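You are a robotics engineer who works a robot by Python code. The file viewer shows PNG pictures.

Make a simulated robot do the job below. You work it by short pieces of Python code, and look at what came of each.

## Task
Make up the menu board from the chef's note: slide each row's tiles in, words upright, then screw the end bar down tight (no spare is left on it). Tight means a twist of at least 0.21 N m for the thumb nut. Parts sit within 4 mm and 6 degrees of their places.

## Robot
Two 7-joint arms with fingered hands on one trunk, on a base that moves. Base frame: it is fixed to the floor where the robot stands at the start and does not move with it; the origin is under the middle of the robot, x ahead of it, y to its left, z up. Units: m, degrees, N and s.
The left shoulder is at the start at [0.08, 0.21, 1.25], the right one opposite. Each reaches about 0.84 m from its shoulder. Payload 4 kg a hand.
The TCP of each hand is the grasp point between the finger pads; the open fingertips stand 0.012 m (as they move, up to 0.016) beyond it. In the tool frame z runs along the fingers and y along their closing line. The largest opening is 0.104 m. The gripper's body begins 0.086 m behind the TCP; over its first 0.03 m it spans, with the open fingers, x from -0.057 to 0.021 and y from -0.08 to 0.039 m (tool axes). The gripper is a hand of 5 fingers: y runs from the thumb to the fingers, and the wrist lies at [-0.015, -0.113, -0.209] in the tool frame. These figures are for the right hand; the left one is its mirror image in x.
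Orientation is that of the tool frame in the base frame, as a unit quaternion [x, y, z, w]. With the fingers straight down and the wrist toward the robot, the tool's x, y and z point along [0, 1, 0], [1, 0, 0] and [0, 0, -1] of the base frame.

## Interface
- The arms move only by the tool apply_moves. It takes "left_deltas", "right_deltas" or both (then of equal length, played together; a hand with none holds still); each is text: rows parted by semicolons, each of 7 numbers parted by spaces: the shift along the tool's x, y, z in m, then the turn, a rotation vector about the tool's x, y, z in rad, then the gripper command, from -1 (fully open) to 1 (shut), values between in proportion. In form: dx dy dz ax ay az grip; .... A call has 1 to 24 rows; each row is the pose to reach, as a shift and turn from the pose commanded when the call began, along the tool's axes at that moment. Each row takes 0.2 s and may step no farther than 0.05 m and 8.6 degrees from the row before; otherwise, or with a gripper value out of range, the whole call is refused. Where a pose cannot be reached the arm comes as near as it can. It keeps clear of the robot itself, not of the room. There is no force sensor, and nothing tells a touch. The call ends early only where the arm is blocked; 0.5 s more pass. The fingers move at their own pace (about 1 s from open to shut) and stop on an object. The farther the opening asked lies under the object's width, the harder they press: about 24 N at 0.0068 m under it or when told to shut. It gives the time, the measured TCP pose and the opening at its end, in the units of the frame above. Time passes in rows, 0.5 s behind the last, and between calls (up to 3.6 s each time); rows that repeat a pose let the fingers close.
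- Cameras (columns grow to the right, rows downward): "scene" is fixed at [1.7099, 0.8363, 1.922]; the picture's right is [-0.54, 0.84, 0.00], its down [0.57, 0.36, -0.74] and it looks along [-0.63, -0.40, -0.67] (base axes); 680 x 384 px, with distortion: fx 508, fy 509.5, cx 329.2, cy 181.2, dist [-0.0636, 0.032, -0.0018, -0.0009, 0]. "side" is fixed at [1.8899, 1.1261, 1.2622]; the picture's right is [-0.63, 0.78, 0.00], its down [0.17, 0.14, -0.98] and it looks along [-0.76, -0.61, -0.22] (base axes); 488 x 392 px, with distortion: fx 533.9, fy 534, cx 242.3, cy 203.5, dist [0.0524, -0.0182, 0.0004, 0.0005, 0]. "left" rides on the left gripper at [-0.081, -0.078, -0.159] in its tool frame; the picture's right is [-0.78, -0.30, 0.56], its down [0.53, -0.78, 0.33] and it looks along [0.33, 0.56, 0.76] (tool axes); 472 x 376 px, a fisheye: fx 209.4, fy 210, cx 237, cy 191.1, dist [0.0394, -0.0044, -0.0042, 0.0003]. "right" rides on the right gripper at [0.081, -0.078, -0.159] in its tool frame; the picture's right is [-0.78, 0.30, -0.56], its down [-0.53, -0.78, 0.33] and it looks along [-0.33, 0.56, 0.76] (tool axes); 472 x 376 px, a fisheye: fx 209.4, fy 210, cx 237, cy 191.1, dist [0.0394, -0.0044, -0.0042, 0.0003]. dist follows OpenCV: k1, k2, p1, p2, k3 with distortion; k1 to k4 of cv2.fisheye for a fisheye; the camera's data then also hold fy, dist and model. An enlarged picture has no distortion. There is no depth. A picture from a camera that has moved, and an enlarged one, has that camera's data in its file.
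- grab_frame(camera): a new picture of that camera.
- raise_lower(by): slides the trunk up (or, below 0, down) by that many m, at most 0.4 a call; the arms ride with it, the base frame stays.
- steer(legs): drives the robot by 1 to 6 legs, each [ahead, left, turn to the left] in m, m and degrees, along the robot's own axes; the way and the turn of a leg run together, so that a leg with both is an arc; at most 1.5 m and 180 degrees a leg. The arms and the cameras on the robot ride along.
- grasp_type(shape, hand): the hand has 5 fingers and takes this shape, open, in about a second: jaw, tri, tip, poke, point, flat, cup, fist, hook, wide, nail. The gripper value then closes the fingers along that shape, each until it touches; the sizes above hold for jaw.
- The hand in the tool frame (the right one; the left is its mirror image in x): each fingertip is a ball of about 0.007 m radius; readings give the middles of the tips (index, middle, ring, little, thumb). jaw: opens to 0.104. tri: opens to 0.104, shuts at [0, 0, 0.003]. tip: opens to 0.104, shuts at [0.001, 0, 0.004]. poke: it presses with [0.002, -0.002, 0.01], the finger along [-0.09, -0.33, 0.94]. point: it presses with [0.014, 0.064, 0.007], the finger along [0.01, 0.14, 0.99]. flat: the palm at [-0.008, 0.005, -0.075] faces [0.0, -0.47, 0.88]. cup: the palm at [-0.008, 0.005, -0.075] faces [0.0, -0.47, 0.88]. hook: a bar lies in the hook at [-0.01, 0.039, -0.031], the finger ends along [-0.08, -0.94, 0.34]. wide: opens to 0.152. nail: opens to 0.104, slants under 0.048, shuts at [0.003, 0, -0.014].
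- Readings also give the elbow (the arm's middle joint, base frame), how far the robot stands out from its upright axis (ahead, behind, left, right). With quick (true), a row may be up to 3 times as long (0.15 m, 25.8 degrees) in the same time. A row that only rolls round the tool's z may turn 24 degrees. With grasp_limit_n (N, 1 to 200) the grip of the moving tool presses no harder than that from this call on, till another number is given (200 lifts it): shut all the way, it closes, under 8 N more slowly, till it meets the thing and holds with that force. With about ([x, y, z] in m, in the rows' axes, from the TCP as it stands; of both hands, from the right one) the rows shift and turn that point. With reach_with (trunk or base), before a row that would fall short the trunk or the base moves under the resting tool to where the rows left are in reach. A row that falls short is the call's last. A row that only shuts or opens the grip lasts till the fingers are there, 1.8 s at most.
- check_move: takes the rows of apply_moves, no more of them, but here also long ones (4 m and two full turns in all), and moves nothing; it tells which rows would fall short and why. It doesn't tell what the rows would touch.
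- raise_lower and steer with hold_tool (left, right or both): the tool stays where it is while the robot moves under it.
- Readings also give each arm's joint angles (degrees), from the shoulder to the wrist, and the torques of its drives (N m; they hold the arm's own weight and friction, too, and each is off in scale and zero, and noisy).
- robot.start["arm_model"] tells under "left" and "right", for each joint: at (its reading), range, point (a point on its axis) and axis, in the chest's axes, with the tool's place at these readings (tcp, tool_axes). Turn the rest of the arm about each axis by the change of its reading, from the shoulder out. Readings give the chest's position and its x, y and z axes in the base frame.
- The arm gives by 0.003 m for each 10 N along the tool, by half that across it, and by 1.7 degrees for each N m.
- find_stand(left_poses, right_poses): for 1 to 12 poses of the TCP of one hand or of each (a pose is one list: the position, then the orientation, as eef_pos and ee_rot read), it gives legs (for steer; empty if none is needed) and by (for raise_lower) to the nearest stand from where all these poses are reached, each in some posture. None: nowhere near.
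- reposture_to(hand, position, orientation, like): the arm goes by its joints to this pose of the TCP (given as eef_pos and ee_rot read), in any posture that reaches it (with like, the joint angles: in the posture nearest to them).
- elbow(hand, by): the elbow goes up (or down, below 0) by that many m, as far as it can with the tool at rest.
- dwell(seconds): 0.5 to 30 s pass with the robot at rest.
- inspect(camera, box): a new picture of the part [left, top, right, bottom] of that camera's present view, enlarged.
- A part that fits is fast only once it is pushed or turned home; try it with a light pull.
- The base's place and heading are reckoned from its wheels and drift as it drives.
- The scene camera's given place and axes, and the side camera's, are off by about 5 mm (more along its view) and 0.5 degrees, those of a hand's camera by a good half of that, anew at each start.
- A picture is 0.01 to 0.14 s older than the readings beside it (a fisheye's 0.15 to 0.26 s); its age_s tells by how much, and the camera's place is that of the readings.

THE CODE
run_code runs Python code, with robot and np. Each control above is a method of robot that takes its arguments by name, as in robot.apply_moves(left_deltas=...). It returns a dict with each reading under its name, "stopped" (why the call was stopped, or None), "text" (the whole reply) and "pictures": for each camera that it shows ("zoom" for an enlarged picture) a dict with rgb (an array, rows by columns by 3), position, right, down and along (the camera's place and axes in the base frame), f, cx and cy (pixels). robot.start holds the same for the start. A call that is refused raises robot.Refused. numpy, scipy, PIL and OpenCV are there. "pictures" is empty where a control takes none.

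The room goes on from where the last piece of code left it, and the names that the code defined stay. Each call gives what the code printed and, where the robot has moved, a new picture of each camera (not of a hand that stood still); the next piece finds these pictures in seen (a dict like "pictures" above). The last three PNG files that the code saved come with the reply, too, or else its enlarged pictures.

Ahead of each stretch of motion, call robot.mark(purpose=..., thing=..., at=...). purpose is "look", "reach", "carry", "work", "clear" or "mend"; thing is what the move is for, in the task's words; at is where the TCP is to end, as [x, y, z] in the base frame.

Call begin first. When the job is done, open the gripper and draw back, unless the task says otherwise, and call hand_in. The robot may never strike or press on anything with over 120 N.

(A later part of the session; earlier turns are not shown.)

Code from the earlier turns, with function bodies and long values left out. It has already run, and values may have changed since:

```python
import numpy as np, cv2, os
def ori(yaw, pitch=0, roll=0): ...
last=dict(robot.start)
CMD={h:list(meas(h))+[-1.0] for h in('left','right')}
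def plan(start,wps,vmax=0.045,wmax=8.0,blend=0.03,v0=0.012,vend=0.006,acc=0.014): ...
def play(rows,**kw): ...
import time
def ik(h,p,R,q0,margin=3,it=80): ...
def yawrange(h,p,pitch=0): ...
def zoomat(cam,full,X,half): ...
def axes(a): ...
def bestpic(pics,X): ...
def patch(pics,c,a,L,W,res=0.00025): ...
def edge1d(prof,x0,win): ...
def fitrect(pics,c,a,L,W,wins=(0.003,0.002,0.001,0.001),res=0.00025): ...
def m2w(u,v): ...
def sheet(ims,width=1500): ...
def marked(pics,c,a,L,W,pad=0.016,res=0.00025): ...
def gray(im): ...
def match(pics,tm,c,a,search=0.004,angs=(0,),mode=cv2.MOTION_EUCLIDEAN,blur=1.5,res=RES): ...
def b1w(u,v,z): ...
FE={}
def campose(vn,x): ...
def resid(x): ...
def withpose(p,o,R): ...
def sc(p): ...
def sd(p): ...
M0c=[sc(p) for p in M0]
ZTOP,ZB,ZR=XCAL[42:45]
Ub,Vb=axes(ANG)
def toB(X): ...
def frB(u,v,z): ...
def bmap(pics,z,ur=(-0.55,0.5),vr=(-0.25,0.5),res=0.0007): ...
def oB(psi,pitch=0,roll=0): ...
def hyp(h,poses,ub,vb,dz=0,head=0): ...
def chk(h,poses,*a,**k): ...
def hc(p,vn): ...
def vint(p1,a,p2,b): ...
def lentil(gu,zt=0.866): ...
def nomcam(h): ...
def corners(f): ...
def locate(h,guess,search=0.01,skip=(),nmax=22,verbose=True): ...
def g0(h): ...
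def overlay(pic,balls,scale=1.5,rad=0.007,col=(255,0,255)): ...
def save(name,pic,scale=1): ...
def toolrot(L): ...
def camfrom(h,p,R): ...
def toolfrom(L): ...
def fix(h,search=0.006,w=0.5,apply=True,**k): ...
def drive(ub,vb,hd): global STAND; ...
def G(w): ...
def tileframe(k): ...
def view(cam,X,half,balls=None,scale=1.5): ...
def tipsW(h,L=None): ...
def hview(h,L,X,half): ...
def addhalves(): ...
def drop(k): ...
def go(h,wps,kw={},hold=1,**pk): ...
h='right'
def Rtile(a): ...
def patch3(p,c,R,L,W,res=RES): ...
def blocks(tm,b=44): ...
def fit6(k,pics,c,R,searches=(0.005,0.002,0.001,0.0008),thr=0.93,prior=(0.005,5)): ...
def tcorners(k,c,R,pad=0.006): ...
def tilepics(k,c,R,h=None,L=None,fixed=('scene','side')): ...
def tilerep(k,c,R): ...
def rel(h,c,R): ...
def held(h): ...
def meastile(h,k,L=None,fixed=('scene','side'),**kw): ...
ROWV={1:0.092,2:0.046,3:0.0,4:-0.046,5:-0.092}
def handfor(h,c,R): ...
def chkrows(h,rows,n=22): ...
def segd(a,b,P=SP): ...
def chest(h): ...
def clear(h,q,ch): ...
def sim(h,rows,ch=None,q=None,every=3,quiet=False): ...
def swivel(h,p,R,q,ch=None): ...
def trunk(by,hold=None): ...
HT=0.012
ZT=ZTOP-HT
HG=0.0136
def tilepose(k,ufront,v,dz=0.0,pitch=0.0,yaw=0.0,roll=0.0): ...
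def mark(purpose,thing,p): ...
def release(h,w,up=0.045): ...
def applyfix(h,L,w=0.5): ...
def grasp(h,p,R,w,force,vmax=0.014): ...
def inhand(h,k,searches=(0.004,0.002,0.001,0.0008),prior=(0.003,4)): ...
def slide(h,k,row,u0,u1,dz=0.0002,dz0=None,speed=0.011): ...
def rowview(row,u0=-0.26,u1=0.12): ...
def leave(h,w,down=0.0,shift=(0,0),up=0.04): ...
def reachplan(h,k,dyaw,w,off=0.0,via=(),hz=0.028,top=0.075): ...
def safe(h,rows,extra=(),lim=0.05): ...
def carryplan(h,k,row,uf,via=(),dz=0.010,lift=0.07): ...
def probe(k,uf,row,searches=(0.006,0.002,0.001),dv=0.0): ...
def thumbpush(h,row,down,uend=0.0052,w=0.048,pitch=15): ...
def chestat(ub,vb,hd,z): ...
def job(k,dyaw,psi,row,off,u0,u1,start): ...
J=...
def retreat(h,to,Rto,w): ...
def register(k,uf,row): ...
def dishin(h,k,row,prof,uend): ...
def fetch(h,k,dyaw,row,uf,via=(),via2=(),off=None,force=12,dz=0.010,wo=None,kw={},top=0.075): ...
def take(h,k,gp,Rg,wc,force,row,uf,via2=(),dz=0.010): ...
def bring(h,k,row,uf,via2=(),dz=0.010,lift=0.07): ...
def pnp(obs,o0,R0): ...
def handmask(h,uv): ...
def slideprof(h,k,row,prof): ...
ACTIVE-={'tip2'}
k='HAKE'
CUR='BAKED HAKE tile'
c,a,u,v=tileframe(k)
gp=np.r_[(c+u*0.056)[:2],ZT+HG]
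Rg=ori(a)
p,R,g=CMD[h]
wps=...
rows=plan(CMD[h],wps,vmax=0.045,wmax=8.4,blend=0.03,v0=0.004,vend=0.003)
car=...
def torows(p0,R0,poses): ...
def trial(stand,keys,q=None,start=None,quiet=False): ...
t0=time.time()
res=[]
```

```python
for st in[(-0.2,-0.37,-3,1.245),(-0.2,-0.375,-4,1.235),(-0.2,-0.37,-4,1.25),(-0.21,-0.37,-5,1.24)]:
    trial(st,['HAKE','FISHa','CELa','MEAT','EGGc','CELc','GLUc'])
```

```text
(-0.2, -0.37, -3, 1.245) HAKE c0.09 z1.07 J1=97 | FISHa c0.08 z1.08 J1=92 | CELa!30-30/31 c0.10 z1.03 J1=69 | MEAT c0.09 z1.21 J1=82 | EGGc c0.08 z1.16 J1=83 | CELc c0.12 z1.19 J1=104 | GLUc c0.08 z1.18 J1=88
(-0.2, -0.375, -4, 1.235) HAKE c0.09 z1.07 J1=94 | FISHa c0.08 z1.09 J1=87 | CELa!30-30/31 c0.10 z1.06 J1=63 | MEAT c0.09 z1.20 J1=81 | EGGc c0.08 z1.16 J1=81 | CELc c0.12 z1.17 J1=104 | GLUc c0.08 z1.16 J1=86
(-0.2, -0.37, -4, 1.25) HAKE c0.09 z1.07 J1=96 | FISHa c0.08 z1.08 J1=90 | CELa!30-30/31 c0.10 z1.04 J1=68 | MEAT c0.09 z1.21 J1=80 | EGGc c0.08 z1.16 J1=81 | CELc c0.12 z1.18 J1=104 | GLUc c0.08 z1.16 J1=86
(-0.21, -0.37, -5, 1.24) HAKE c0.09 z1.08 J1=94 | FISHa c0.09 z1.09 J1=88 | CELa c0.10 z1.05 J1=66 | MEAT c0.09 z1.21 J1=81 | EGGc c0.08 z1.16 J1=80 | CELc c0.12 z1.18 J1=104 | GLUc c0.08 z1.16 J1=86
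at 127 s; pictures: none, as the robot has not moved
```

```python
rows=retreat(h,frB(0.02,0.20,1.05),oB(0),0.044)
if safe(h,rows):
    r=play({h:rows}); mark('reach',CUR,gp); r=drive(-0.21,-0.37,-5); trunk(-0.105); L=fix(h,search=0.02,w=1.0)
    for k_,uf in(('MAC',-0.2486),('GLUb',-0.1187),('MILKc',-0.0789),('EGGa',-0.0386)): register(k_,uf,2)
    rows,gp,Rg=reachplan(h,k,0,0.044,off=0.056,top=0.065); safe(h,rows,[(gp,Rg,0)])
```

```text
16 rows; every row is in reach ; clear 0.105 elbow min z 1.16 end [ 0.25 -0.12  1.22] [ 65.  64. -92. 107.  39. -69.  47.] True
right t 130.3 pos [0.9642 0.2091 1.0483] err mm [ 1.2 -1.6 -1.7] rot err [ 0.26 -0.22 -0.41] open 0.0438 q [65.4, 62.3, -90.9, 107.5, 37.2, -70.1, 46.2] 
leg [-0.0604  0.0065] -7.005000000000001 now [-0.213  -0.3713  0.    ] -4.995 None
left t 131.9 pos [0.666  0.8102 1.2021] err mm [-2.4 -8.1  0.7] rot err [ 0.17 -0.29  0.21] open 0.1039 q [54.6, 33.8, 17.0, 118.8, 49.5, -116.0, -33.6] 
right t 131.9 pos [0.8828 0.1379 1.0494] err mm [ 1.3 -7.  -0.6] rot err [ 0.09 -0.24 -0.31] open 0.0441 q [65.3, 62.3, -90.9, 107.3, 37.3, -70.1, 46.1] 
chest 1.3499 [0.363, 0.3294, 1.246] None
left t 133.8 pos [0.6684 0.8109 1.0983] err mm [ 0.  -7.4  1.9] rot err [ 0.01 -0.13  0.18] open 0.1039 q [54.7, 33.9, 17.1, 118.7, 49.6, -116.1, -33.6] 
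right t 133.8 pos [0.8839 0.1381 0.9441] err mm [ 2.4 -6.8 -0.9] rot err [ 0.17 -0.16 -0.31] open 0.0441 q [65.4, 62.2, -90.9, 107.5, 37.2, -70.2, 46.1] 
right n 9 rms 0.27 worst tip3 0.54 sd mm [0.51 0.56 0.33]
 TCP(B) [0.0726 0.1084 0.9452] minus cmd (u,v,z mm) [3.3 0.7 0.2] rot [-0.04  0.01 -0.19]
 fit MAC blocks [111, 111] med 0.06 sd [0.03 0.02 0.02] [0.04 0.11 0.04]
  MAC centre(B) [-0.1836  0.0466  0.8774] yaw 0.18 rear up 0.07 top side up 0.13 front [-0.2486  0.0464  0.8773] rear [-0.1186  0.0468  0.8775]
 fit GLUb blocks [24, 24] med 0.02 sd [0.06 0.05 0.05] [0.21 0.23 0.18]
  GLUb centre(B) [-0.0983  0.0457  0.8773] yaw 0.26 rear up 0.07 top side up 0.11 front [-0.1183  0.0456  0.8773] rear [-0.0783  0.0457  0.8773]
 fit MILKc blocks [20, 20] med 0.03 sd [0.07 0.05 0.05] [0.24 0.28 0.22]
  MILKc centre(B) [-0.0588  0.0454  0.8773] yaw -0.05 rear up -0.03 top side up -0.01 front [-0.0788  0.0454  0.8773] rear [-0.0388  0.0454  0.8773]
 fit EGGa blocks [18, 18] med 0.03 sd [0.07 0.06 0.06] [0.24 0.31 0.23]
  EGGa centre(B) [-0.0184  0.0453  0.8773] yaw 0.07 rear up 0.08 top side up -0.04 front [-0.0384  0.0452  0.8773] rear [0.0016 0.0453 0.8773]
14 rows; every row is in reach ; clear 0.081 elbow min z 1.10 end [ 0.09 -0.04  1.14] [  9.  72. -68.   8.  27. -75.  96.] True
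at 134 s; pictures: scene, right, left, side, 617_zoom.png, 618_zoom.png, 619_zoom.png
```

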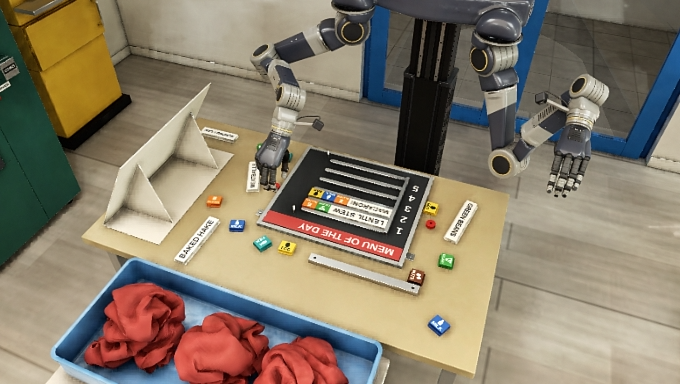

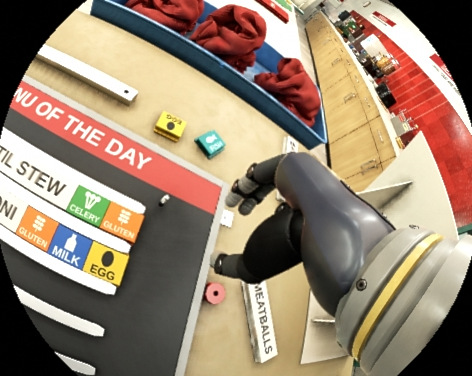

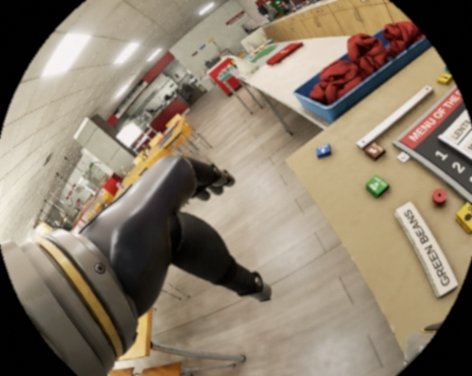

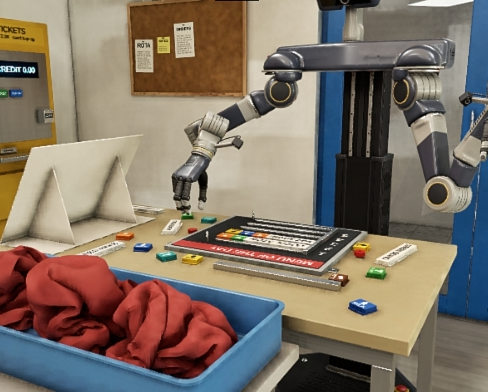

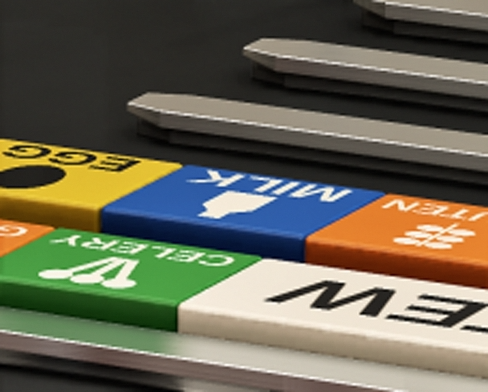

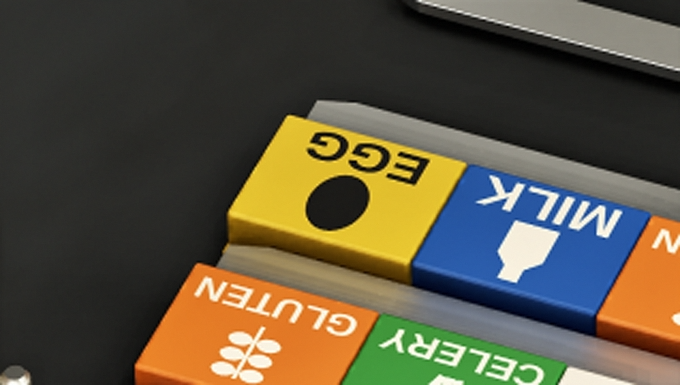

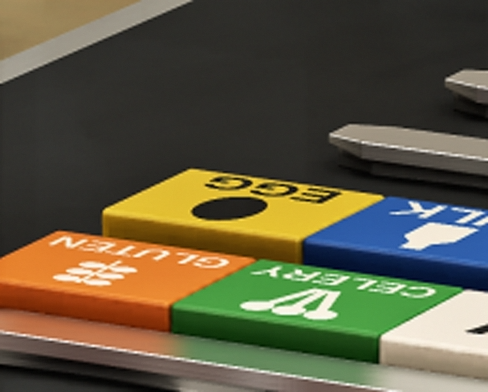

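```python
r=play({h:rows+[rows[-1]]*3}); L=fix(h)
if L is not None and np.linalg.norm(L['p']-L['cmd'][0])<0.005 and chk(h,[(gp,Rg,0)]).startswith('every'):
    ok=take(h,k,gp+[0,0,0.0003],Rg,0.022,24,3,0.008,dz=0.028); print(ok)
    if ok: ps=meastile(h,k)
```

```text
right t 138.0 pos [1.0656 0.022  0.8917] err mm [ 2.6 -3.9 -1.3] rot err [ 0.02 -0.23 -0.17] open 0.0441 q [13.7, 72.4, -66.7, 17.3, 25.3, -81.5, 96.3] 
too few ['HAKE_f', 'MILKb'] ['HAKE_f', 'MILKb']
at 138 s; pictures: scene, right, side, 624_zoom.png, 625_zoom.png
```

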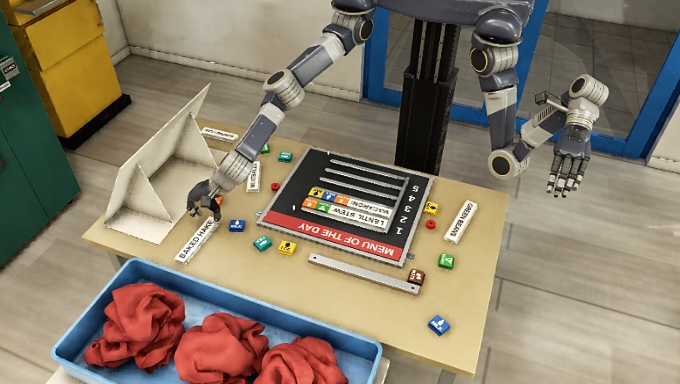

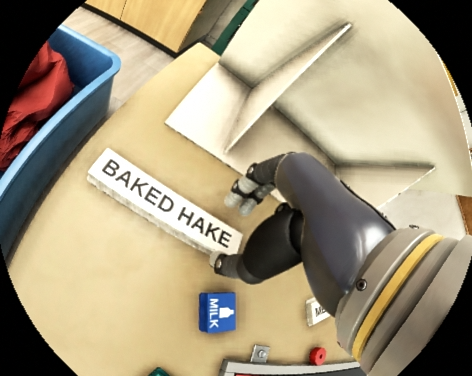

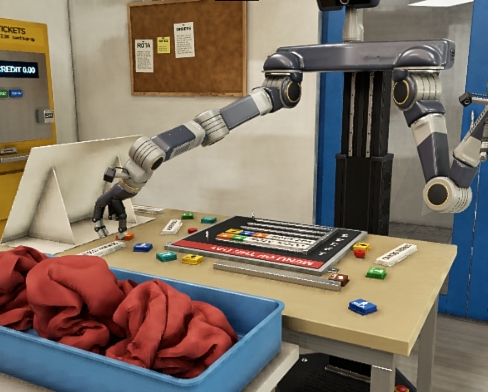

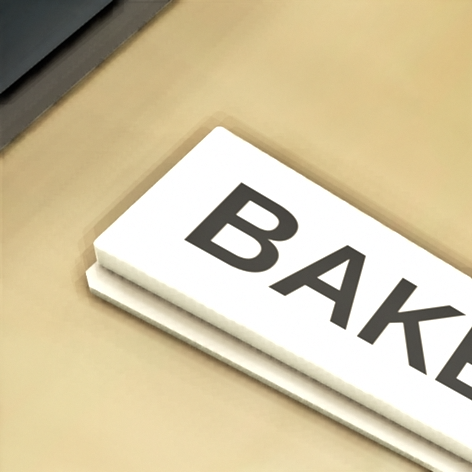

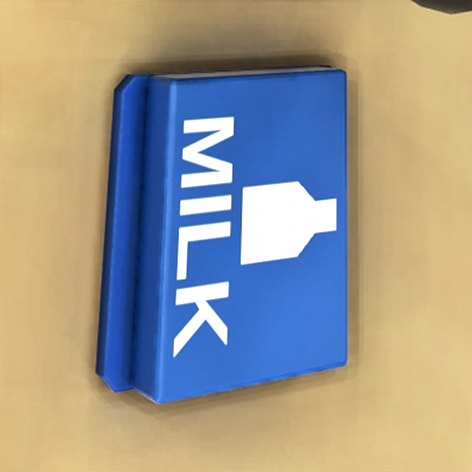

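```python
for k_,off in(('HAKE',0.02),('MEAT',0.0),('FLAN',0.0),('BEANS',0.0)):
    c_,a_,u_,v_=tileframe(k_); cc=c_+u_*off; FE[k_+'_m']=dict(c=cc,a=a_,tm=gray(patch(M0c,cc,a_,0.04,0.026)),grp='tile'); ACTIVE.add(k_+'_m')
def drop(k):
    for n in(k,k+'_f',k+'_r',k+'_m'): ACTIVE.discard(n)
L=fix(h)
if L is not None and np.linalg.norm(L['p']-L['cmd'][0])<0.005:
    t=chk(h,[(gp,Rg,0)]); print(t)
    if t.startswith('every'):
        ok=take(h,k,gp+[0,0,0.0003],Rg,0.022,24,3,0.008,dz=0.028); print(ok)
        if ok: ps=meastile(h,k)
```

```text
right n 3 rms 0.02 worst HAKE_m 0.03 sd mm [1.39 1.39 0.59]
 TCP(B) [0.2201 0.2654 0.8932] minus cmd (u,v,z mm) [-0.1  1.7  0.2] rot [0.08 0.03 0.11]
every row is in reach
right t 140.3 pos [1.0636 0.0209 0.864 ] err mm [ 0.6 -5.  -1.3] rot err [-0.1  -0.24 -0.17] open 0.0253 q [11.5, 70.8, -66.3, 12.4, 24.9, -77.2, 96.9] 
[[0.0081, 0.021, 0.0044], [-0.0089, 0.0214, 0.004]] [0.0, -0.0205, 0.0033]
 fit HAKE blocks [70, 56] med 0.03 sd [0.02 0.03 0.05] [0.24 0.08 0.04]
  HAKE centre(B) [0.2226 0.3205 0.863 ] yaw -91.65 rear up 0.26 top side up -2.77 front [0.225  0.4054 0.8626] rear [0.2202 0.2355 0.8634]
  in hand [56.8  0.2  2.3]
18 rows; every row is in reach ; clear 0.085 elbow min z 1.03 end [ 0.2  -0.36  1.03] [  96.   42. -121.  124.   13.  -65.   38.] True
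right t 144.6 pos [0.7895 0.0416 0.9065] err mm [-0.5 -4.  -0.8] rot err [-0.18 -0.2  -0.65] open 0.0269 q [103.6, 63.7, -110.2, 117.4, 44.0, -47.8, 21.5] 
right n 14 rms 0.18 worst tip3 0.38 sd mm [0.18 0.39 0.19]
 TCP(B) [ 0.1498 -0.0026  0.9072] minus cmd (u,v,z mm) [-0.1 -1.8 -0.1] rot [ 0.1  -0.05 -0.22]
 fit HAKE blocks [71, 52] med 0.03 sd [0.03 0.02 0.05] [0.09 0.25 0.04]
  HAKE centre(B) [ 0.0921 -0.0019  0.8996] yaw -0.79 rear up 5.27 top side up 0.15 front [ 0.0074 -0.0007  0.8918] rear [ 0.1767 -0.0031  0.9074]
  in hand [57.6 -0.4  7.9]
True
 fit HAKE blocks [125, 125] med 0.04 sd [0.03 0.03 0.02] [0.03 0.1  0.03]
  HAKE centre(B) [ 0.0917 -0.0014  0.8997] yaw -0.94 rear up 5.25 top side up 0.58 front [0.007 0.    0.892] rear [ 0.1763 -0.0029  0.9075]
  in hand [58.1  0.1  7.8] [ -0.4 174.4   3.4]
at 145 s; pictures: scene, right, side, p_33.png
```

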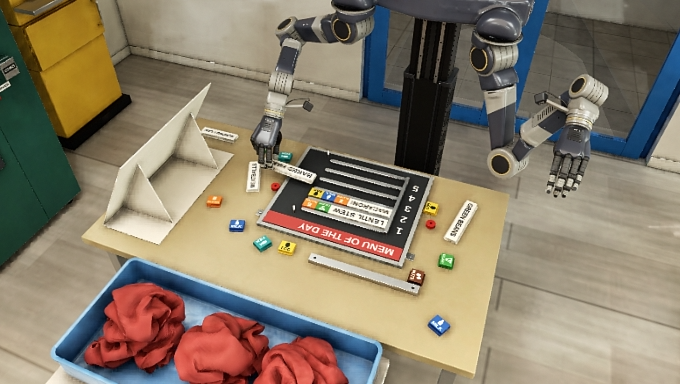

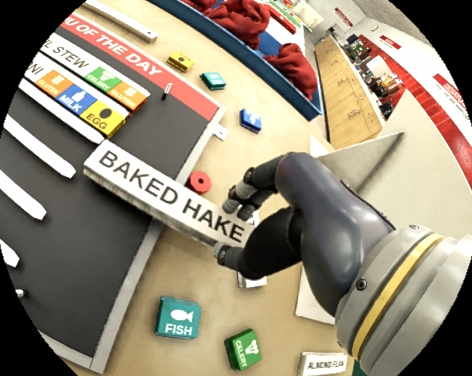

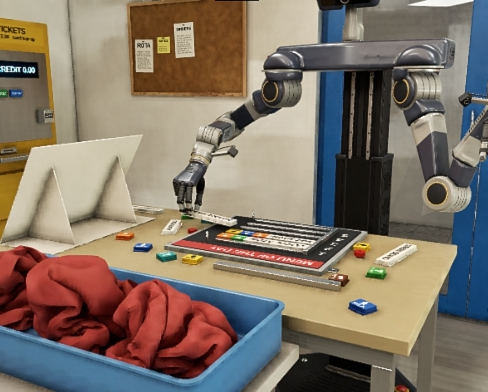

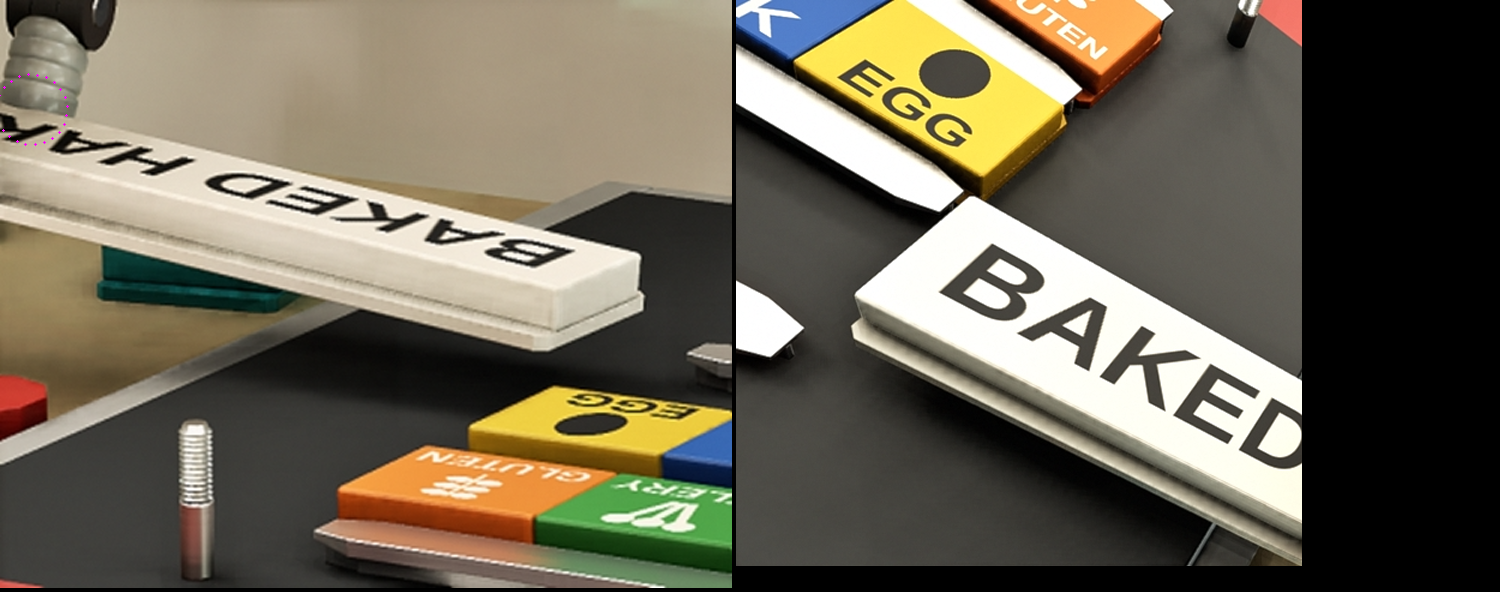

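```python
p1,R1_=handfor(h,*tilepose(k,0.004,ROWV[3],-0.0012,1.5))
r=go(h,[(p1,R1_,None)],hold=0,vmax=0.009,v0=0.005,vend=0.002,acc=0.003)
ps=meastile(h,k)
print(chk(h,[handfor(h,*tilepose(k,u_,ROWV[3]))+(0,) for u_ in(0,-0.06,-0.122)]))
save('p',sheet([overlay(view('side',frB(0.01,0.0,ZB+0.005),0.04),[]),overlay(view('side',frB(0.14,0.0,ZB+0.005),0.05),[])]))
```

```text
right t 145.9 pos [0.7896 0.0444 0.8797] err mm [-0.7 -3.6 -2.4] rot err [ 0.26 -0.14 -0.01] open 0.0269 q [100.7, 69.1, -116.4, 112.2, 49.1, -36.7, 22.9] 
 fit HAKE blocks [124, 124] med 0.07 sd [0.03 0.03 0.02] [0.03 0.1  0.03]
  HAKE centre(B) [ 0.0887 -0.002   0.8786] yaw 0.42 rear up 0.81 top side up 0.19 front [ 0.0037 -0.0026  0.8774] rear [ 0.1737 -0.0014  0.8798]
  in hand [58.4 -1.9  7.5] [  0.3 175.1   3.2]
every row is in reach
at 146 s; pictures: scene, right, side, p_34.png
```

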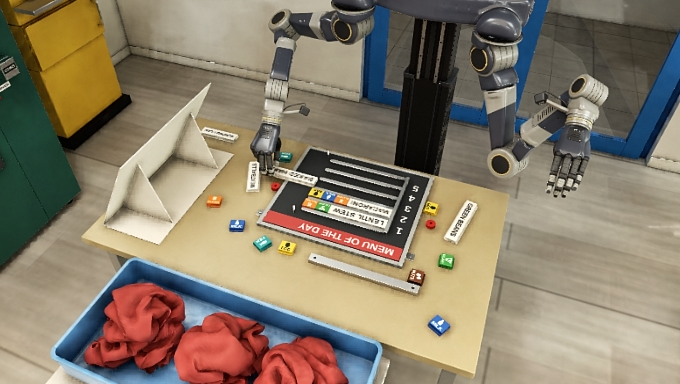

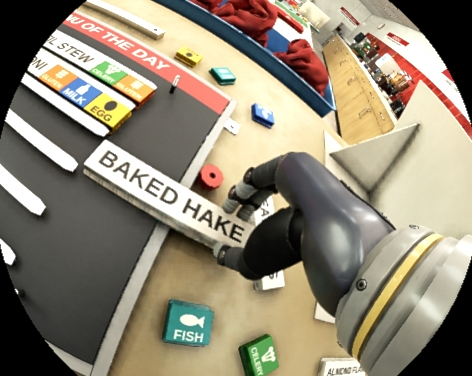

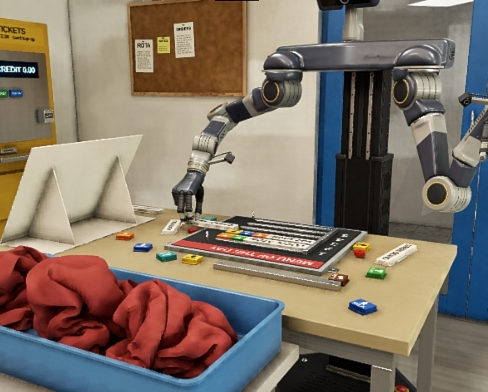

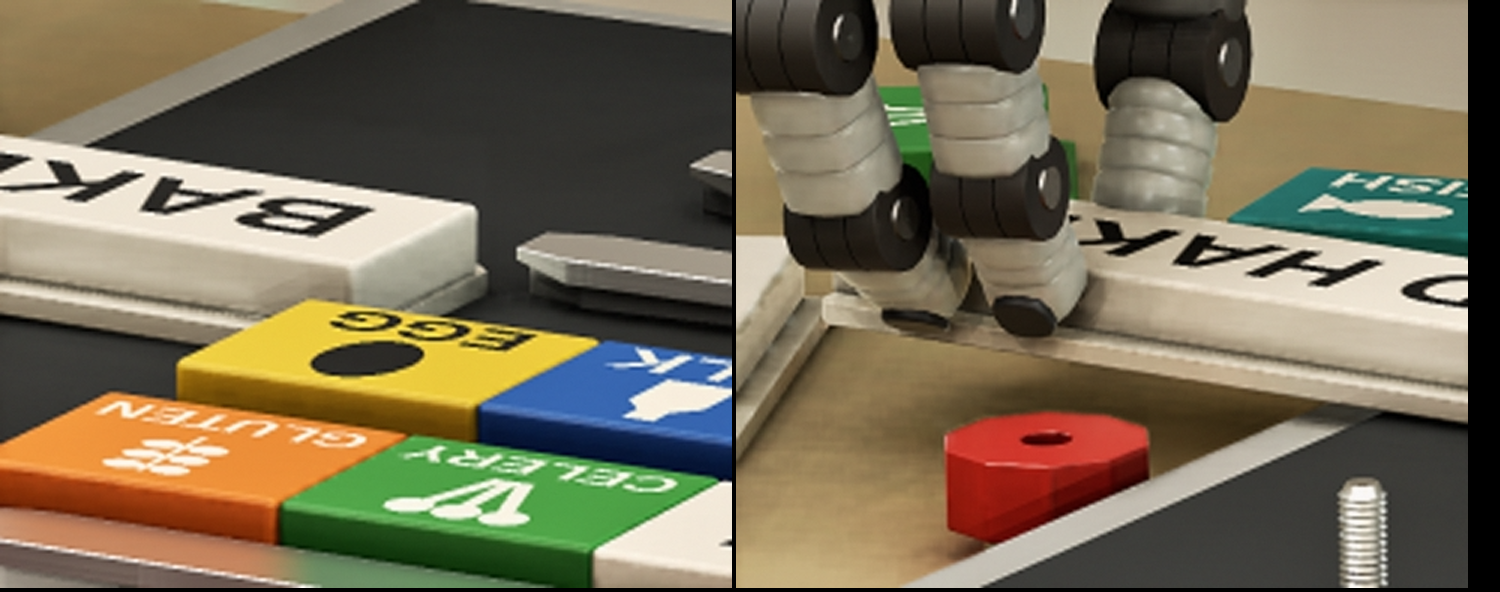

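```python
r=dishin(h,k,3,[(0.0025,-0.0003,0.9,0.0015),(-0.009,-0.0003,0.85,0.005),(-0.07,-0.0003,0.6,0.013)],-0.120)
print(r['right_joint torques'])
ps=meastile(h,k)
save('p',sheet([overlay(view('side',frB(0.02,0.0,ZB+0.012),0.06),[]),rowview(3)]))
```

```text
end TCP [0.0238 0.0015 0.8798]
right t 149.6 pos [0.7704 0.1653 0.8774] err mm [ 1.7 -4.5 -2.4] rot err [ 0.02  0.16 -0.3 ] open 0.0266 q [93.9, 49.6, -119.3, 122.3, 21.0, -57.7, 41.5] 
[-0.5, 4.87, 3.34, 6.11, -0.37, 0.87, 0.16]
 fit HAKE blocks [124, 122] med 0.05 sd [0.03 0.02 0.02] [0.03 0.1  0.03]
  HAKE centre(B) [-0.0344  0.0002  0.8777] yaw 0.46 rear up 0.04 top side up 0.04 front [-0.1194 -0.0005  0.8776] rear [0.0506 0.0009 0.8777]
  in hand [57.8 -1.6  7. ] [  1.  175.1   3.1]
at 150 s; pictures: scene, right, side, p_35.png
```

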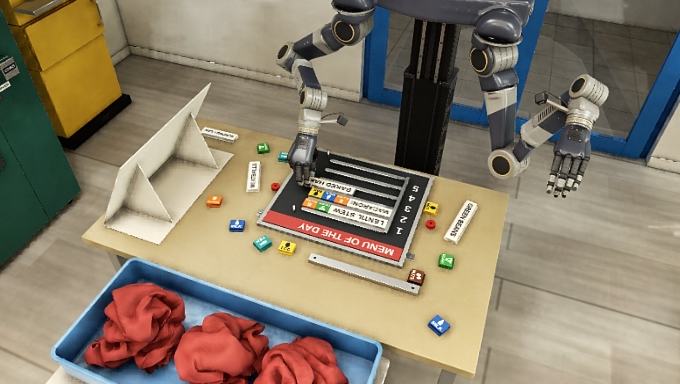

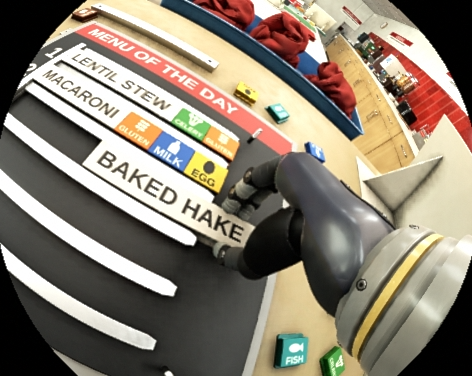

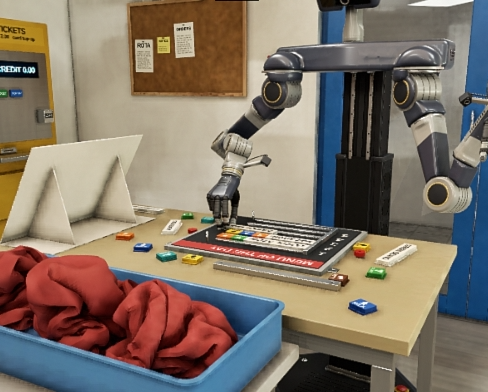

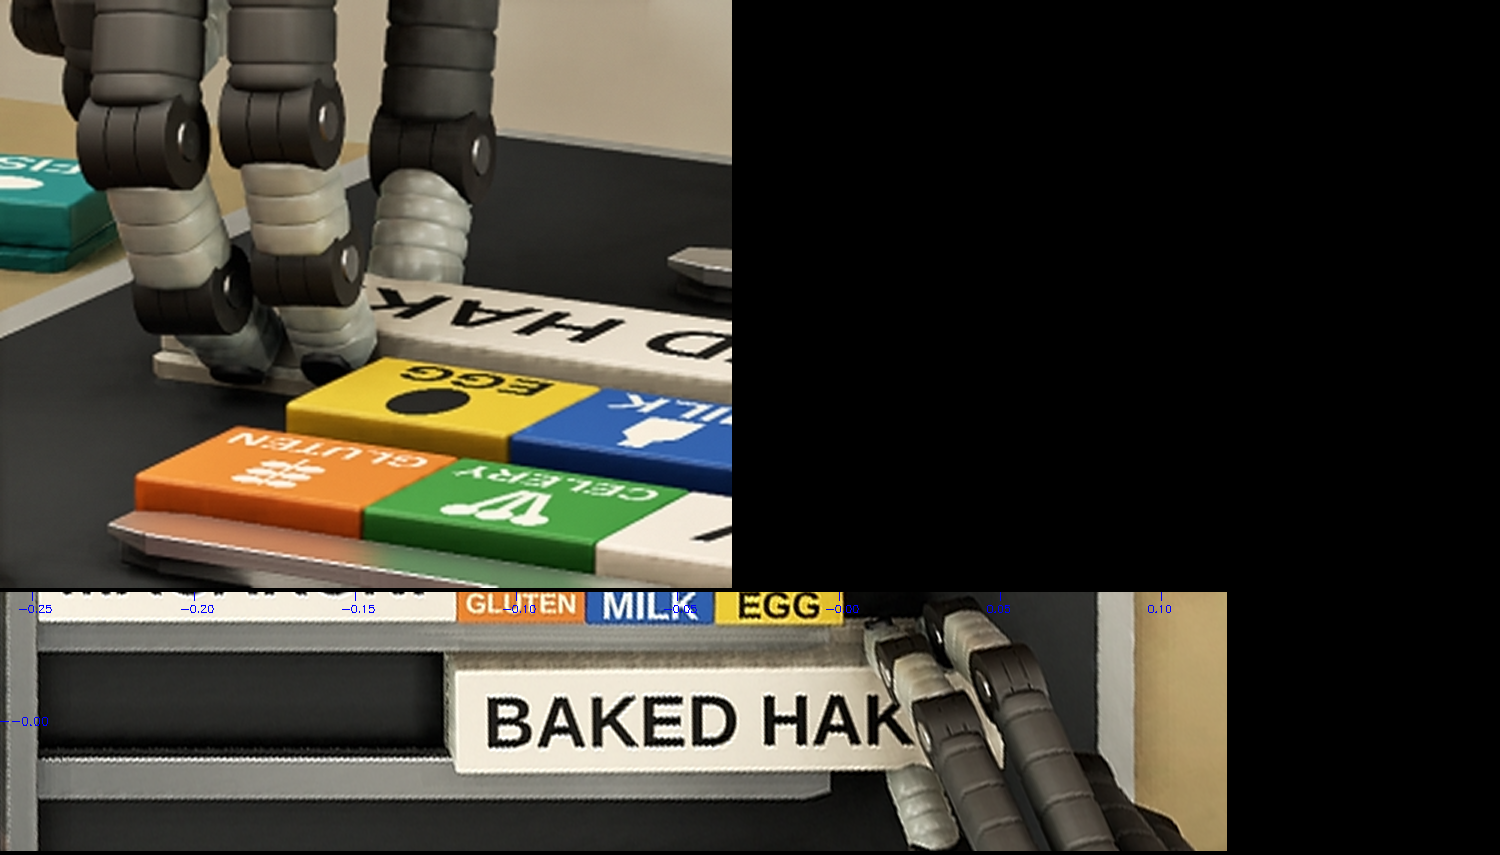

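```python
ACTIVE-={'tip3'}
r=leave(h,0.044)
k='FISHa'; CUR='FISH tile'
ok=fetch(h,k,0,3,0.057,top=0.07,wo=0.043); print(ok)
```

```text
right t 152.0 pos [0.7691 0.1658 0.918 ] err mm [ 0.4 -4.  -1.8] rot err [ 0.2   0.01 -0.3 ] open 0.044 q [90.4, 51.8, -111.3, 127.2, 27.0, -64.6, 41.3] 
11 rows; every row is in reach ; clear 0.091 elbow min z 1.08 end [ 0.15 -0.07  1.14] [ 22.  70. -76.  21. 107. -65. -79.] True
right t 155.3 pos [1.0363 0.1887 0.8908] err mm [ 1.2 -3.7 -2.2] rot err [0.   0.   0.03] open 0.043 q [25.3, 71.6, -76.0, 28.0, 105.2, -66.4, -74.5] 
right n 11 rms 0.09 worst OFTHE 0.12 sd mm [0.42 0.16 0.19]
 TCP(B) [0.0505 0.2667 0.8923] minus cmd (u,v,z mm) [-1.  -0.7 -0.7] rot [-0.04 -0.05  0.31]
right t 157.5 pos [1.0373 0.1876 0.8647] err mm [ 2.2 -4.8 -0.3] rot err [ 0.13  0.09 -0.42] open 0.0272 q [23.1, 69.4, -74.5, 23.2, 105.1, -65.0, -78.2] 
[[0.009, 0.0211, 0.0034], [-0.0088, 0.0221, 0.004]] [0.0004, -0.0204, 0.0029]
 fit FISHa blocks [27] med 0.04 sd [0.39 0.2  0.64] [0.53 0.48 0.23]
  FISHa centre(B) [0.0496 0.266  0.863 ] yaw 61.52 rear up 0.05 top side up -1.88 front [0.04   0.2484 0.863 ] rear [0.0591 0.2836 0.863 ]
  in hand [2.2 1.  2. ]
14 rows; every row is in reach ; clear 0.089 elbow min z 1.05 end [ 0.23 -0.35  1.05] [  91.   49. -120.  124.   15.  -64.   44.] True
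right t 161.0 pos [0.7787 0.1116 0.887 ] err mm [ 2.2 -3.3 -2.3] rot err [ 0.03 -0.16 -0.03] open 0.027 q [96.5, 57.0, -116.6, 121.8, 26.2, -55.1, 37.2] 
right n 15 rms 0.17 worst tip4 0.35 sd mm [0.17 0.29 0.19]
 TCP(B) [ 0.0792 -0.0008  0.8897] minus cmd (u,v,z mm) [0.  0.2 0.3] rot [ 0.02 -0.1   0.24]
 fit FISHa blocks [25] med 0.03 sd [0.44 0.28 0.74] [0.52 0.58 0.23]
  FISHa centre(B) [ 0.0777 -0.0004  0.8869] yaw 0.92 rear up 0.58 top side up -0.38 front [ 0.0577 -0.0007  0.8867] rear [ 0.0977 -0.0001  0.8871]
  in hand [1.6 0.4 2.8]
True
at 161 s; pictures: scene, right, side, p_36.png
```

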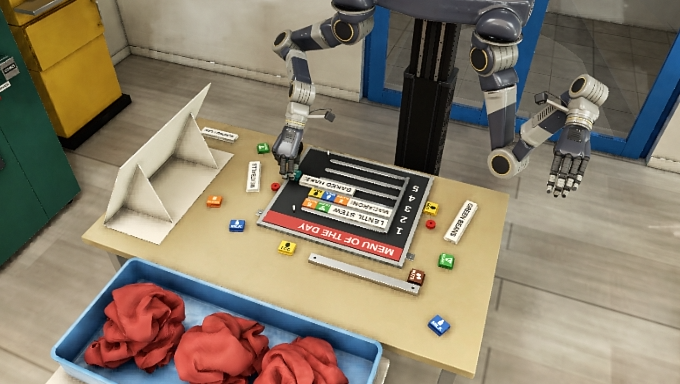

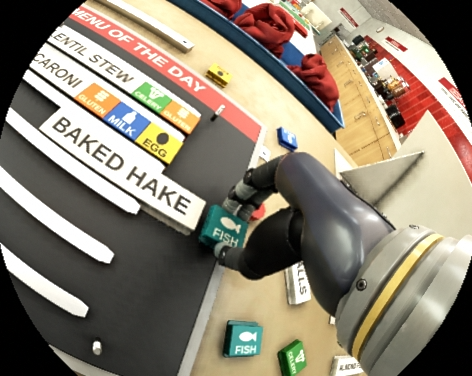

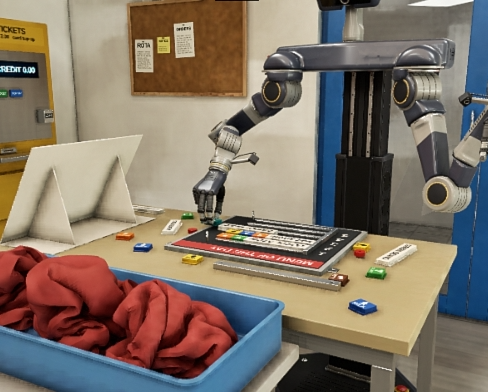

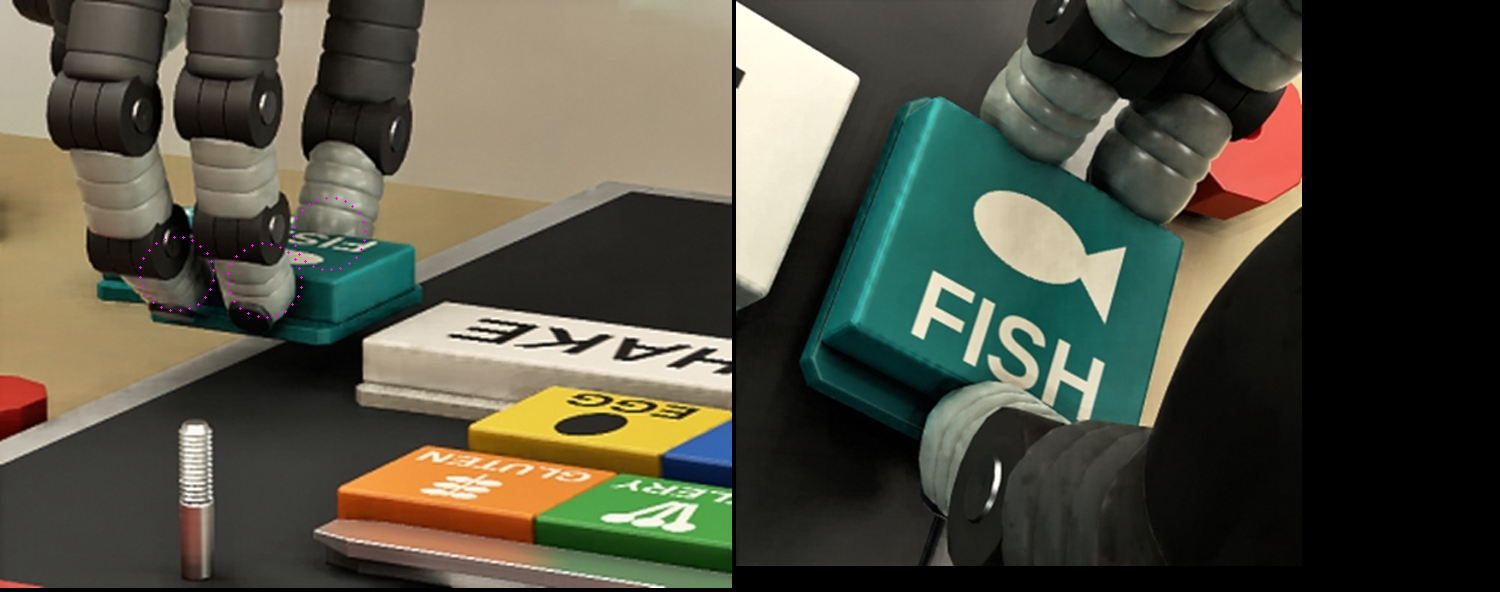

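```python
def settled(k,uf,row):
    f=probe(k,uf,row)
    if f is not None and not(abs(f[0][2]-ZB-HT)<0.0012 and abs(toB(f[0])[1]-ROWV[row])<0.002): print('not settled'); return False
    return f is not None
r=slide(h,k,3,0.056,-0.002,dz=-0.0012,dz0=0.0)
probe('HAKE',-0.172,3)
if settled(k,-0.002,3):
    r=leave(h,0.044); k='CELa'; CUR='CELERY tile'
    ok=fetch(h,k,-90,3,0.057,via=[(frB(-0.15,0.08,0.95),oB(2))],via2=[(frB(-0.2,0.08,0.955),oB(-42))]); print(ok)
```

```text
right t 163.7 pos [0.768  0.1693 0.8784] err mm [ 2.1 -4.2 -0.5] rot err [ 0.04 -0.06 -0.44] open 0.0269 q [92.2, 45.7, -121.0, 123.4, 12.1, -64.0, 44.2] 
 fit HAKE blocks [148, 148] med 0.07 sd [0.03 0.02 0.02] [0.03 0.1  0.03]
  HAKE centre(B) [-0.0872 -0.      0.8774] yaw 0.21 rear up -0.06 top side up 0.11 front [-0.1722 -0.0003  0.8775] rear [-0.0022  0.0003  0.8773]
 fit FISHa blocks [8, 9] med 0.04 sd [0.14 0.11 0.17] [0.78 0.57 0.44]
  FISHa centre(B) [ 0.0181 -0.0001  0.8775] yaw 0.08 rear up -0.15 top side up 0.47 front [-0.0019 -0.0001  0.8776] rear [ 0.0381 -0.0001  0.8774]
right t 165.8 pos [0.768  0.1699 0.9171] err mm [ 2.1 -3.6 -1.8] rot err [ 0.04 -0.06 -0.44] open 0.0437 q [88.6, 46.9, -112.8, 128.5, 17.9, -71.5, 42.7] 
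15 rows; every row is in reach ; clear 0.212 elbow min z 1.01 end [-0.13 -0.08  1.1 ] [-40.  63. -62.  34.  18. -67.  72.] True
right t 170.1 pos [0.8286 0.6395 0.894 ] err mm [ 5.9 -3.   1. ] rot err [ 0.18 -0.14 -0.51] open 0.0522 q [-37.6, 65.8, -63.8, 38.3, 20.1, -71.1, 71.4] 
right n 5 rms 0.05 worst BEANS_r 0.08 sd mm [0.58 0.48 0.72]
 TCP(B) [-0.4301  0.1454  0.8951] minus cmd (u,v,z mm) [0.3 2.4 2.2] rot [ 0.09 -0.03 -0.29]
right t 172.6 pos [0.8249 0.6405 0.8636] err mm [ 2.2 -2.  -1.4] rot err [ 0.18 -0.14 -0.51] open 0.0367 q [-39.5, 63.7, -63.9, 34.3, 18.7, -67.0, 72.9] 
[[0.0085, 0.0241, 0.0048], [-0.009, 0.0247, 0.0029]] [0.0, -0.0255, 0.0029]
 fit CELa blocks [22] med 0.02 sd [0.41 0.26 0.7 ] [0.59 0.56 0.25]
  CELa centre(B) [-0.429   0.1428  0.8638] yaw 94.01 rear up 0.05 top side up -0.47 front [-0.4276  0.1229  0.8638] rear [-0.4304  0.1628  0.8638]
  in hand [-1.4 -0.3  1.2]
19 rows; every row is in reach ; clear 0.105 elbow min z 1.07 end [ 0.19 -0.09  1.16] [  31.   72. -110.  101.   56. -110.  162.] True
right t 177.9 pos [0.7802 0.1137 0.8831] err mm [ 1.6 -3.5 -5.4] rot err [ 0.    0.23 -0.42] open 0.0345 q [38.7, 82.6, -118.4, 104.6, 60.7, -99.3, 159.9] 
right n 13 rms 0.17 worst tip5 0.4 sd mm [0.25 0.15 0.18]
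 TCP(B) [0.0783 0.0017 0.8862] minus cmd (u,v,z mm) [ 1.   0.3 -2.4] rot [-0.22  0.15 -0.16]
 fit CELa blocks [21] med 0.03 sd [0.3  0.41 0.73] [0.57 0.64 0.28]
  CELa centre(B) [0.078  0.0004 0.8847] yaw 0.98 rear up -0.52 top side up -0.04 front [0.058  0.0001 0.8849] rear [0.098  0.0008 0.8845]
  in hand [-1.2 -0.3  1.5]
True
at 178 s; pictures: scene, right, side, p_37.png
```

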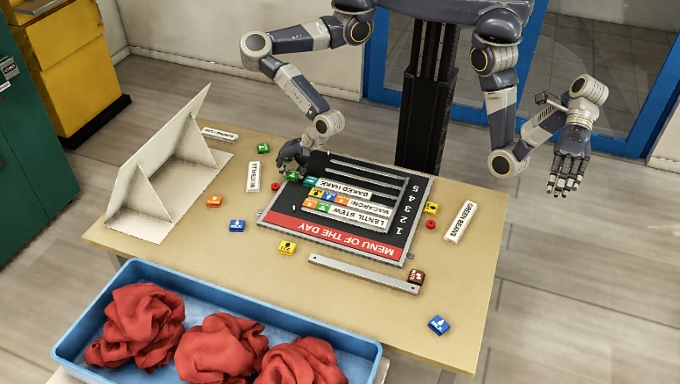

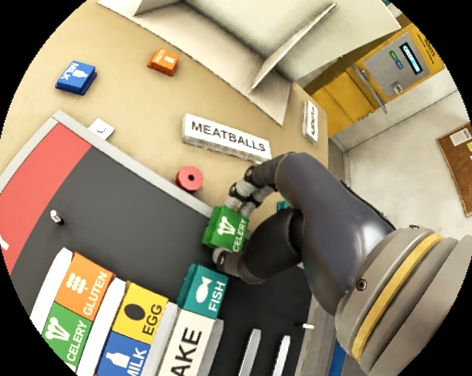

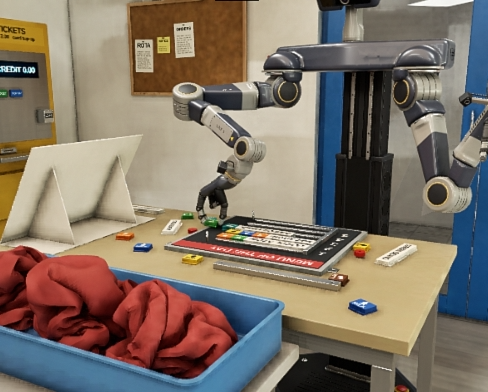

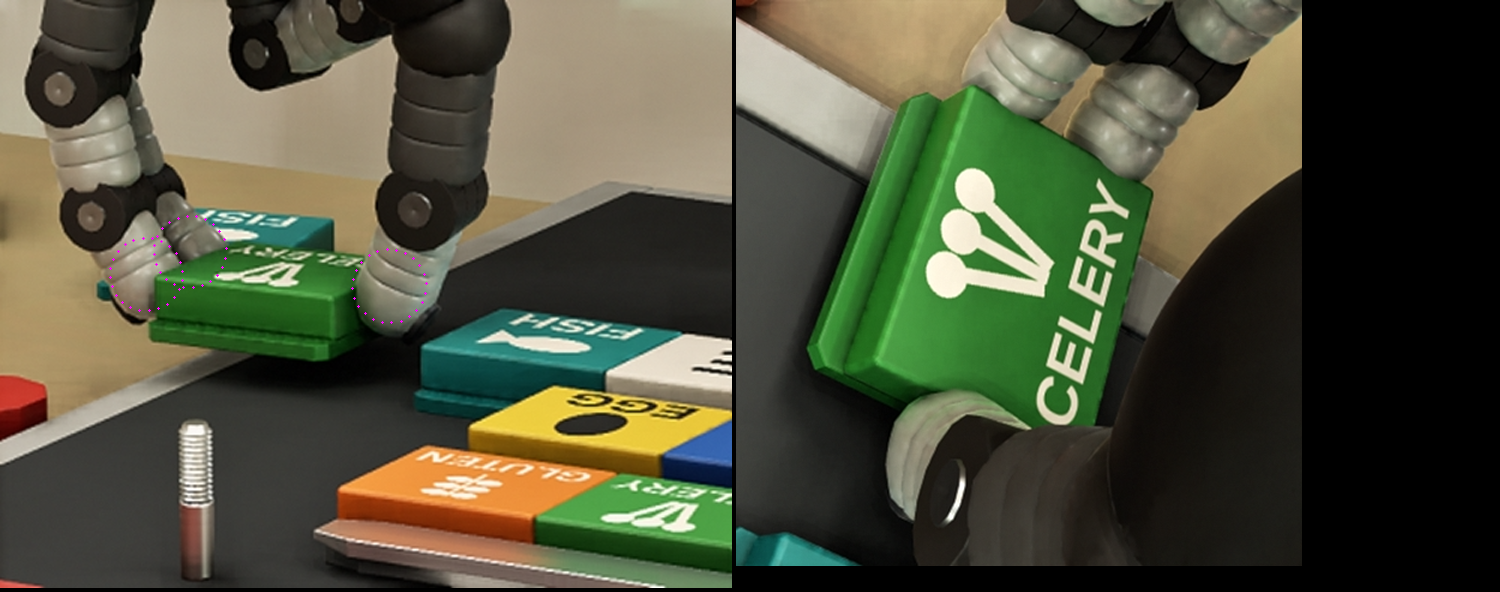

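```python
fb=np.array([0,0.031,0.004])
def fpose(u_,row,hh,pitch): Re=oB(-90,pitch); return frB(u_,ROWV[row],ZB+hh)-Re.apply(fb),Re,G(0.048)
ex=[handfor(h,*tilepose(k,u_,ROWV[3]))+(0,) for u_ in(0.057,0.03,0.01,-0.012)]+[fpose(0.039,3,0.0095,-7),fpose(0.039,3,0.0095,-14),fpose(0.02,3,0.0095,-14),fpose(0.005,3,0.0095,-14),fpose(0.015,3,0.05,-14)]
print(chk(h,ex)); o=sim(h,ex,every=1)
```

```text
every row is in reach
0 True clear 0.120 elbow [ 0.22 -0.1   1.21] [  38.   82. -119.  103.   60.  -99.  161.]
1 True clear 0.125 elbow [ 0.2  -0.09  1.2 ] [  33.   80. -117.  102.   62. -102.  164.]
2 True clear 0.133 elbow [ 0.19 -0.08  1.2 ] [  30.   79. -116.  101.   63. -104.  166.]
3 True clear 0.144 elbow [ 0.17 -0.07  1.19] [  26.   77. -114.  100.   64. -105.  168.]
4 True clear 0.124 elbow [ 0.2  -0.09  1.2 ] [  32.   79. -113.  104.   64. -100.  163.]
5 True clear 0.112 elbow [ 0.22 -0.11  1.2 ] [  39.   79. -111.  107.   64.  -94.  158.]
6 True clear 0.116 elbow [ 0.21 -0.1   1.19] [  35.   78. -110.  106.   65.  -96.  161.]
7 True clear 0.122 elbow [ 0.2  -0.09  1.19] [  33.   78. -110.  105.   66.  -97.  162.]
8 True clear 0.123 elbow [ 0.21 -0.09  1.21] [  35.   82. -105.  109.   70. -101.  161.]
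at 178 s; pictures: scene, side
```

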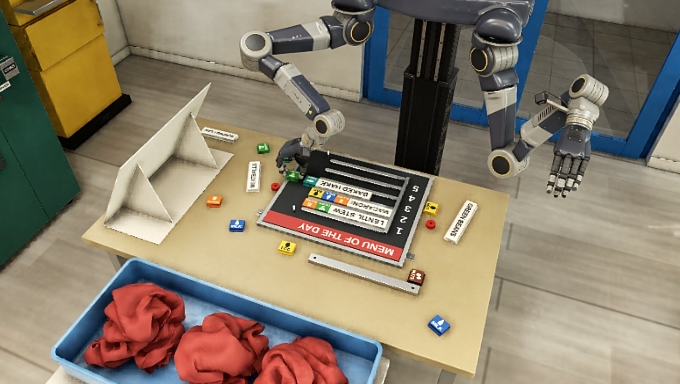

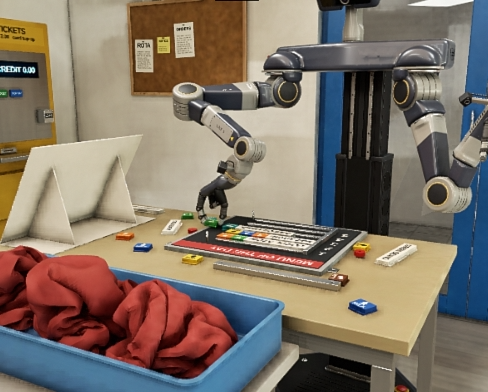

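```python
r=slideprof(h,k,3,[(0.057,0.0008,0.006),(0.046,-0.0003,0.006),(0.003,-0.0008,0.009)])
probe('HAKE',-0.221,3); probe('FISHa',-0.051,3); f=probe(k,0.003,3); ps=inhand(h,k)
L=fix(h,apply=False)
save('p',sheet([overlay(view('side',frB(0.02,0.0,ZB+0.012),0.06),tipsW(h)),overlay(ps[0],[],1.2)]))
```

```text
right t 180.2 pos [0.7685 0.1674 0.8779] err mm [ 0.2 -2.8 -0.1] rot err [ 0.01 -0.02 -0.39] open 0.0347 q [28.7, 78.3, -115.1, 101.4, 63.5, -104.7, 166.9] 
 fit HAKE blocks [148, 148] med 0.03 sd [0.03 0.02 0.02] [0.02 0.09 0.03]
  HAKE centre(B) [-0.1381 -0.0002  0.8773] yaw 0.29 rear up -0.02 top side up 0.13 front [-0.2231 -0.0007  0.8774] rear [-0.0531  0.0002  0.8773]
 fit FISHa blocks [27, 27] med 0.05 sd [0.06 0.05 0.05] [0.17 0.22 0.17]
  FISHa centre(B) [-0.033   0.0003  0.8773] yaw -0.08 rear up -0.02 top side up -0.08 front [-0.053   0.0003  0.8773] rear [-0.013   0.0003  0.8773]
 fit CELa blocks [22, 18] med 0.03 sd [0.07 0.06 0.06] [0.23 0.26 0.19]
  CELa centre(B) [ 0.0217 -0.0002  0.8776] yaw -1.76 rear up -0.18 top side up 0.07 front [0.0017 0.0004 0.8777] rear [ 0.0417 -0.0008  0.8775]
 fit CELa blocks [21] med 0.03 sd [0.3  0.41 0.73] [0.58 0.64 0.28]
  CELa centre(B) [0.023  0.0006 0.8764] yaw -1.53 rear up 0.09 top side up -0.12 front [0.0031 0.0011 0.8764] rear [0.043  0.     0.8764]
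  in hand [-0.7 -0.2  1.6]
right n 13 rms 0.10 worst tip5 0.26 sd mm [0.19 0.15 0.23]
 TCP(B) [0.0225 0.0005 0.8785] minus cmd (u,v,z mm) [-0.8 -0.7  0.5] rot [-0.14  0.1  -0.13]
at 180 s; pictures: scene, right, side, p_38.png
```

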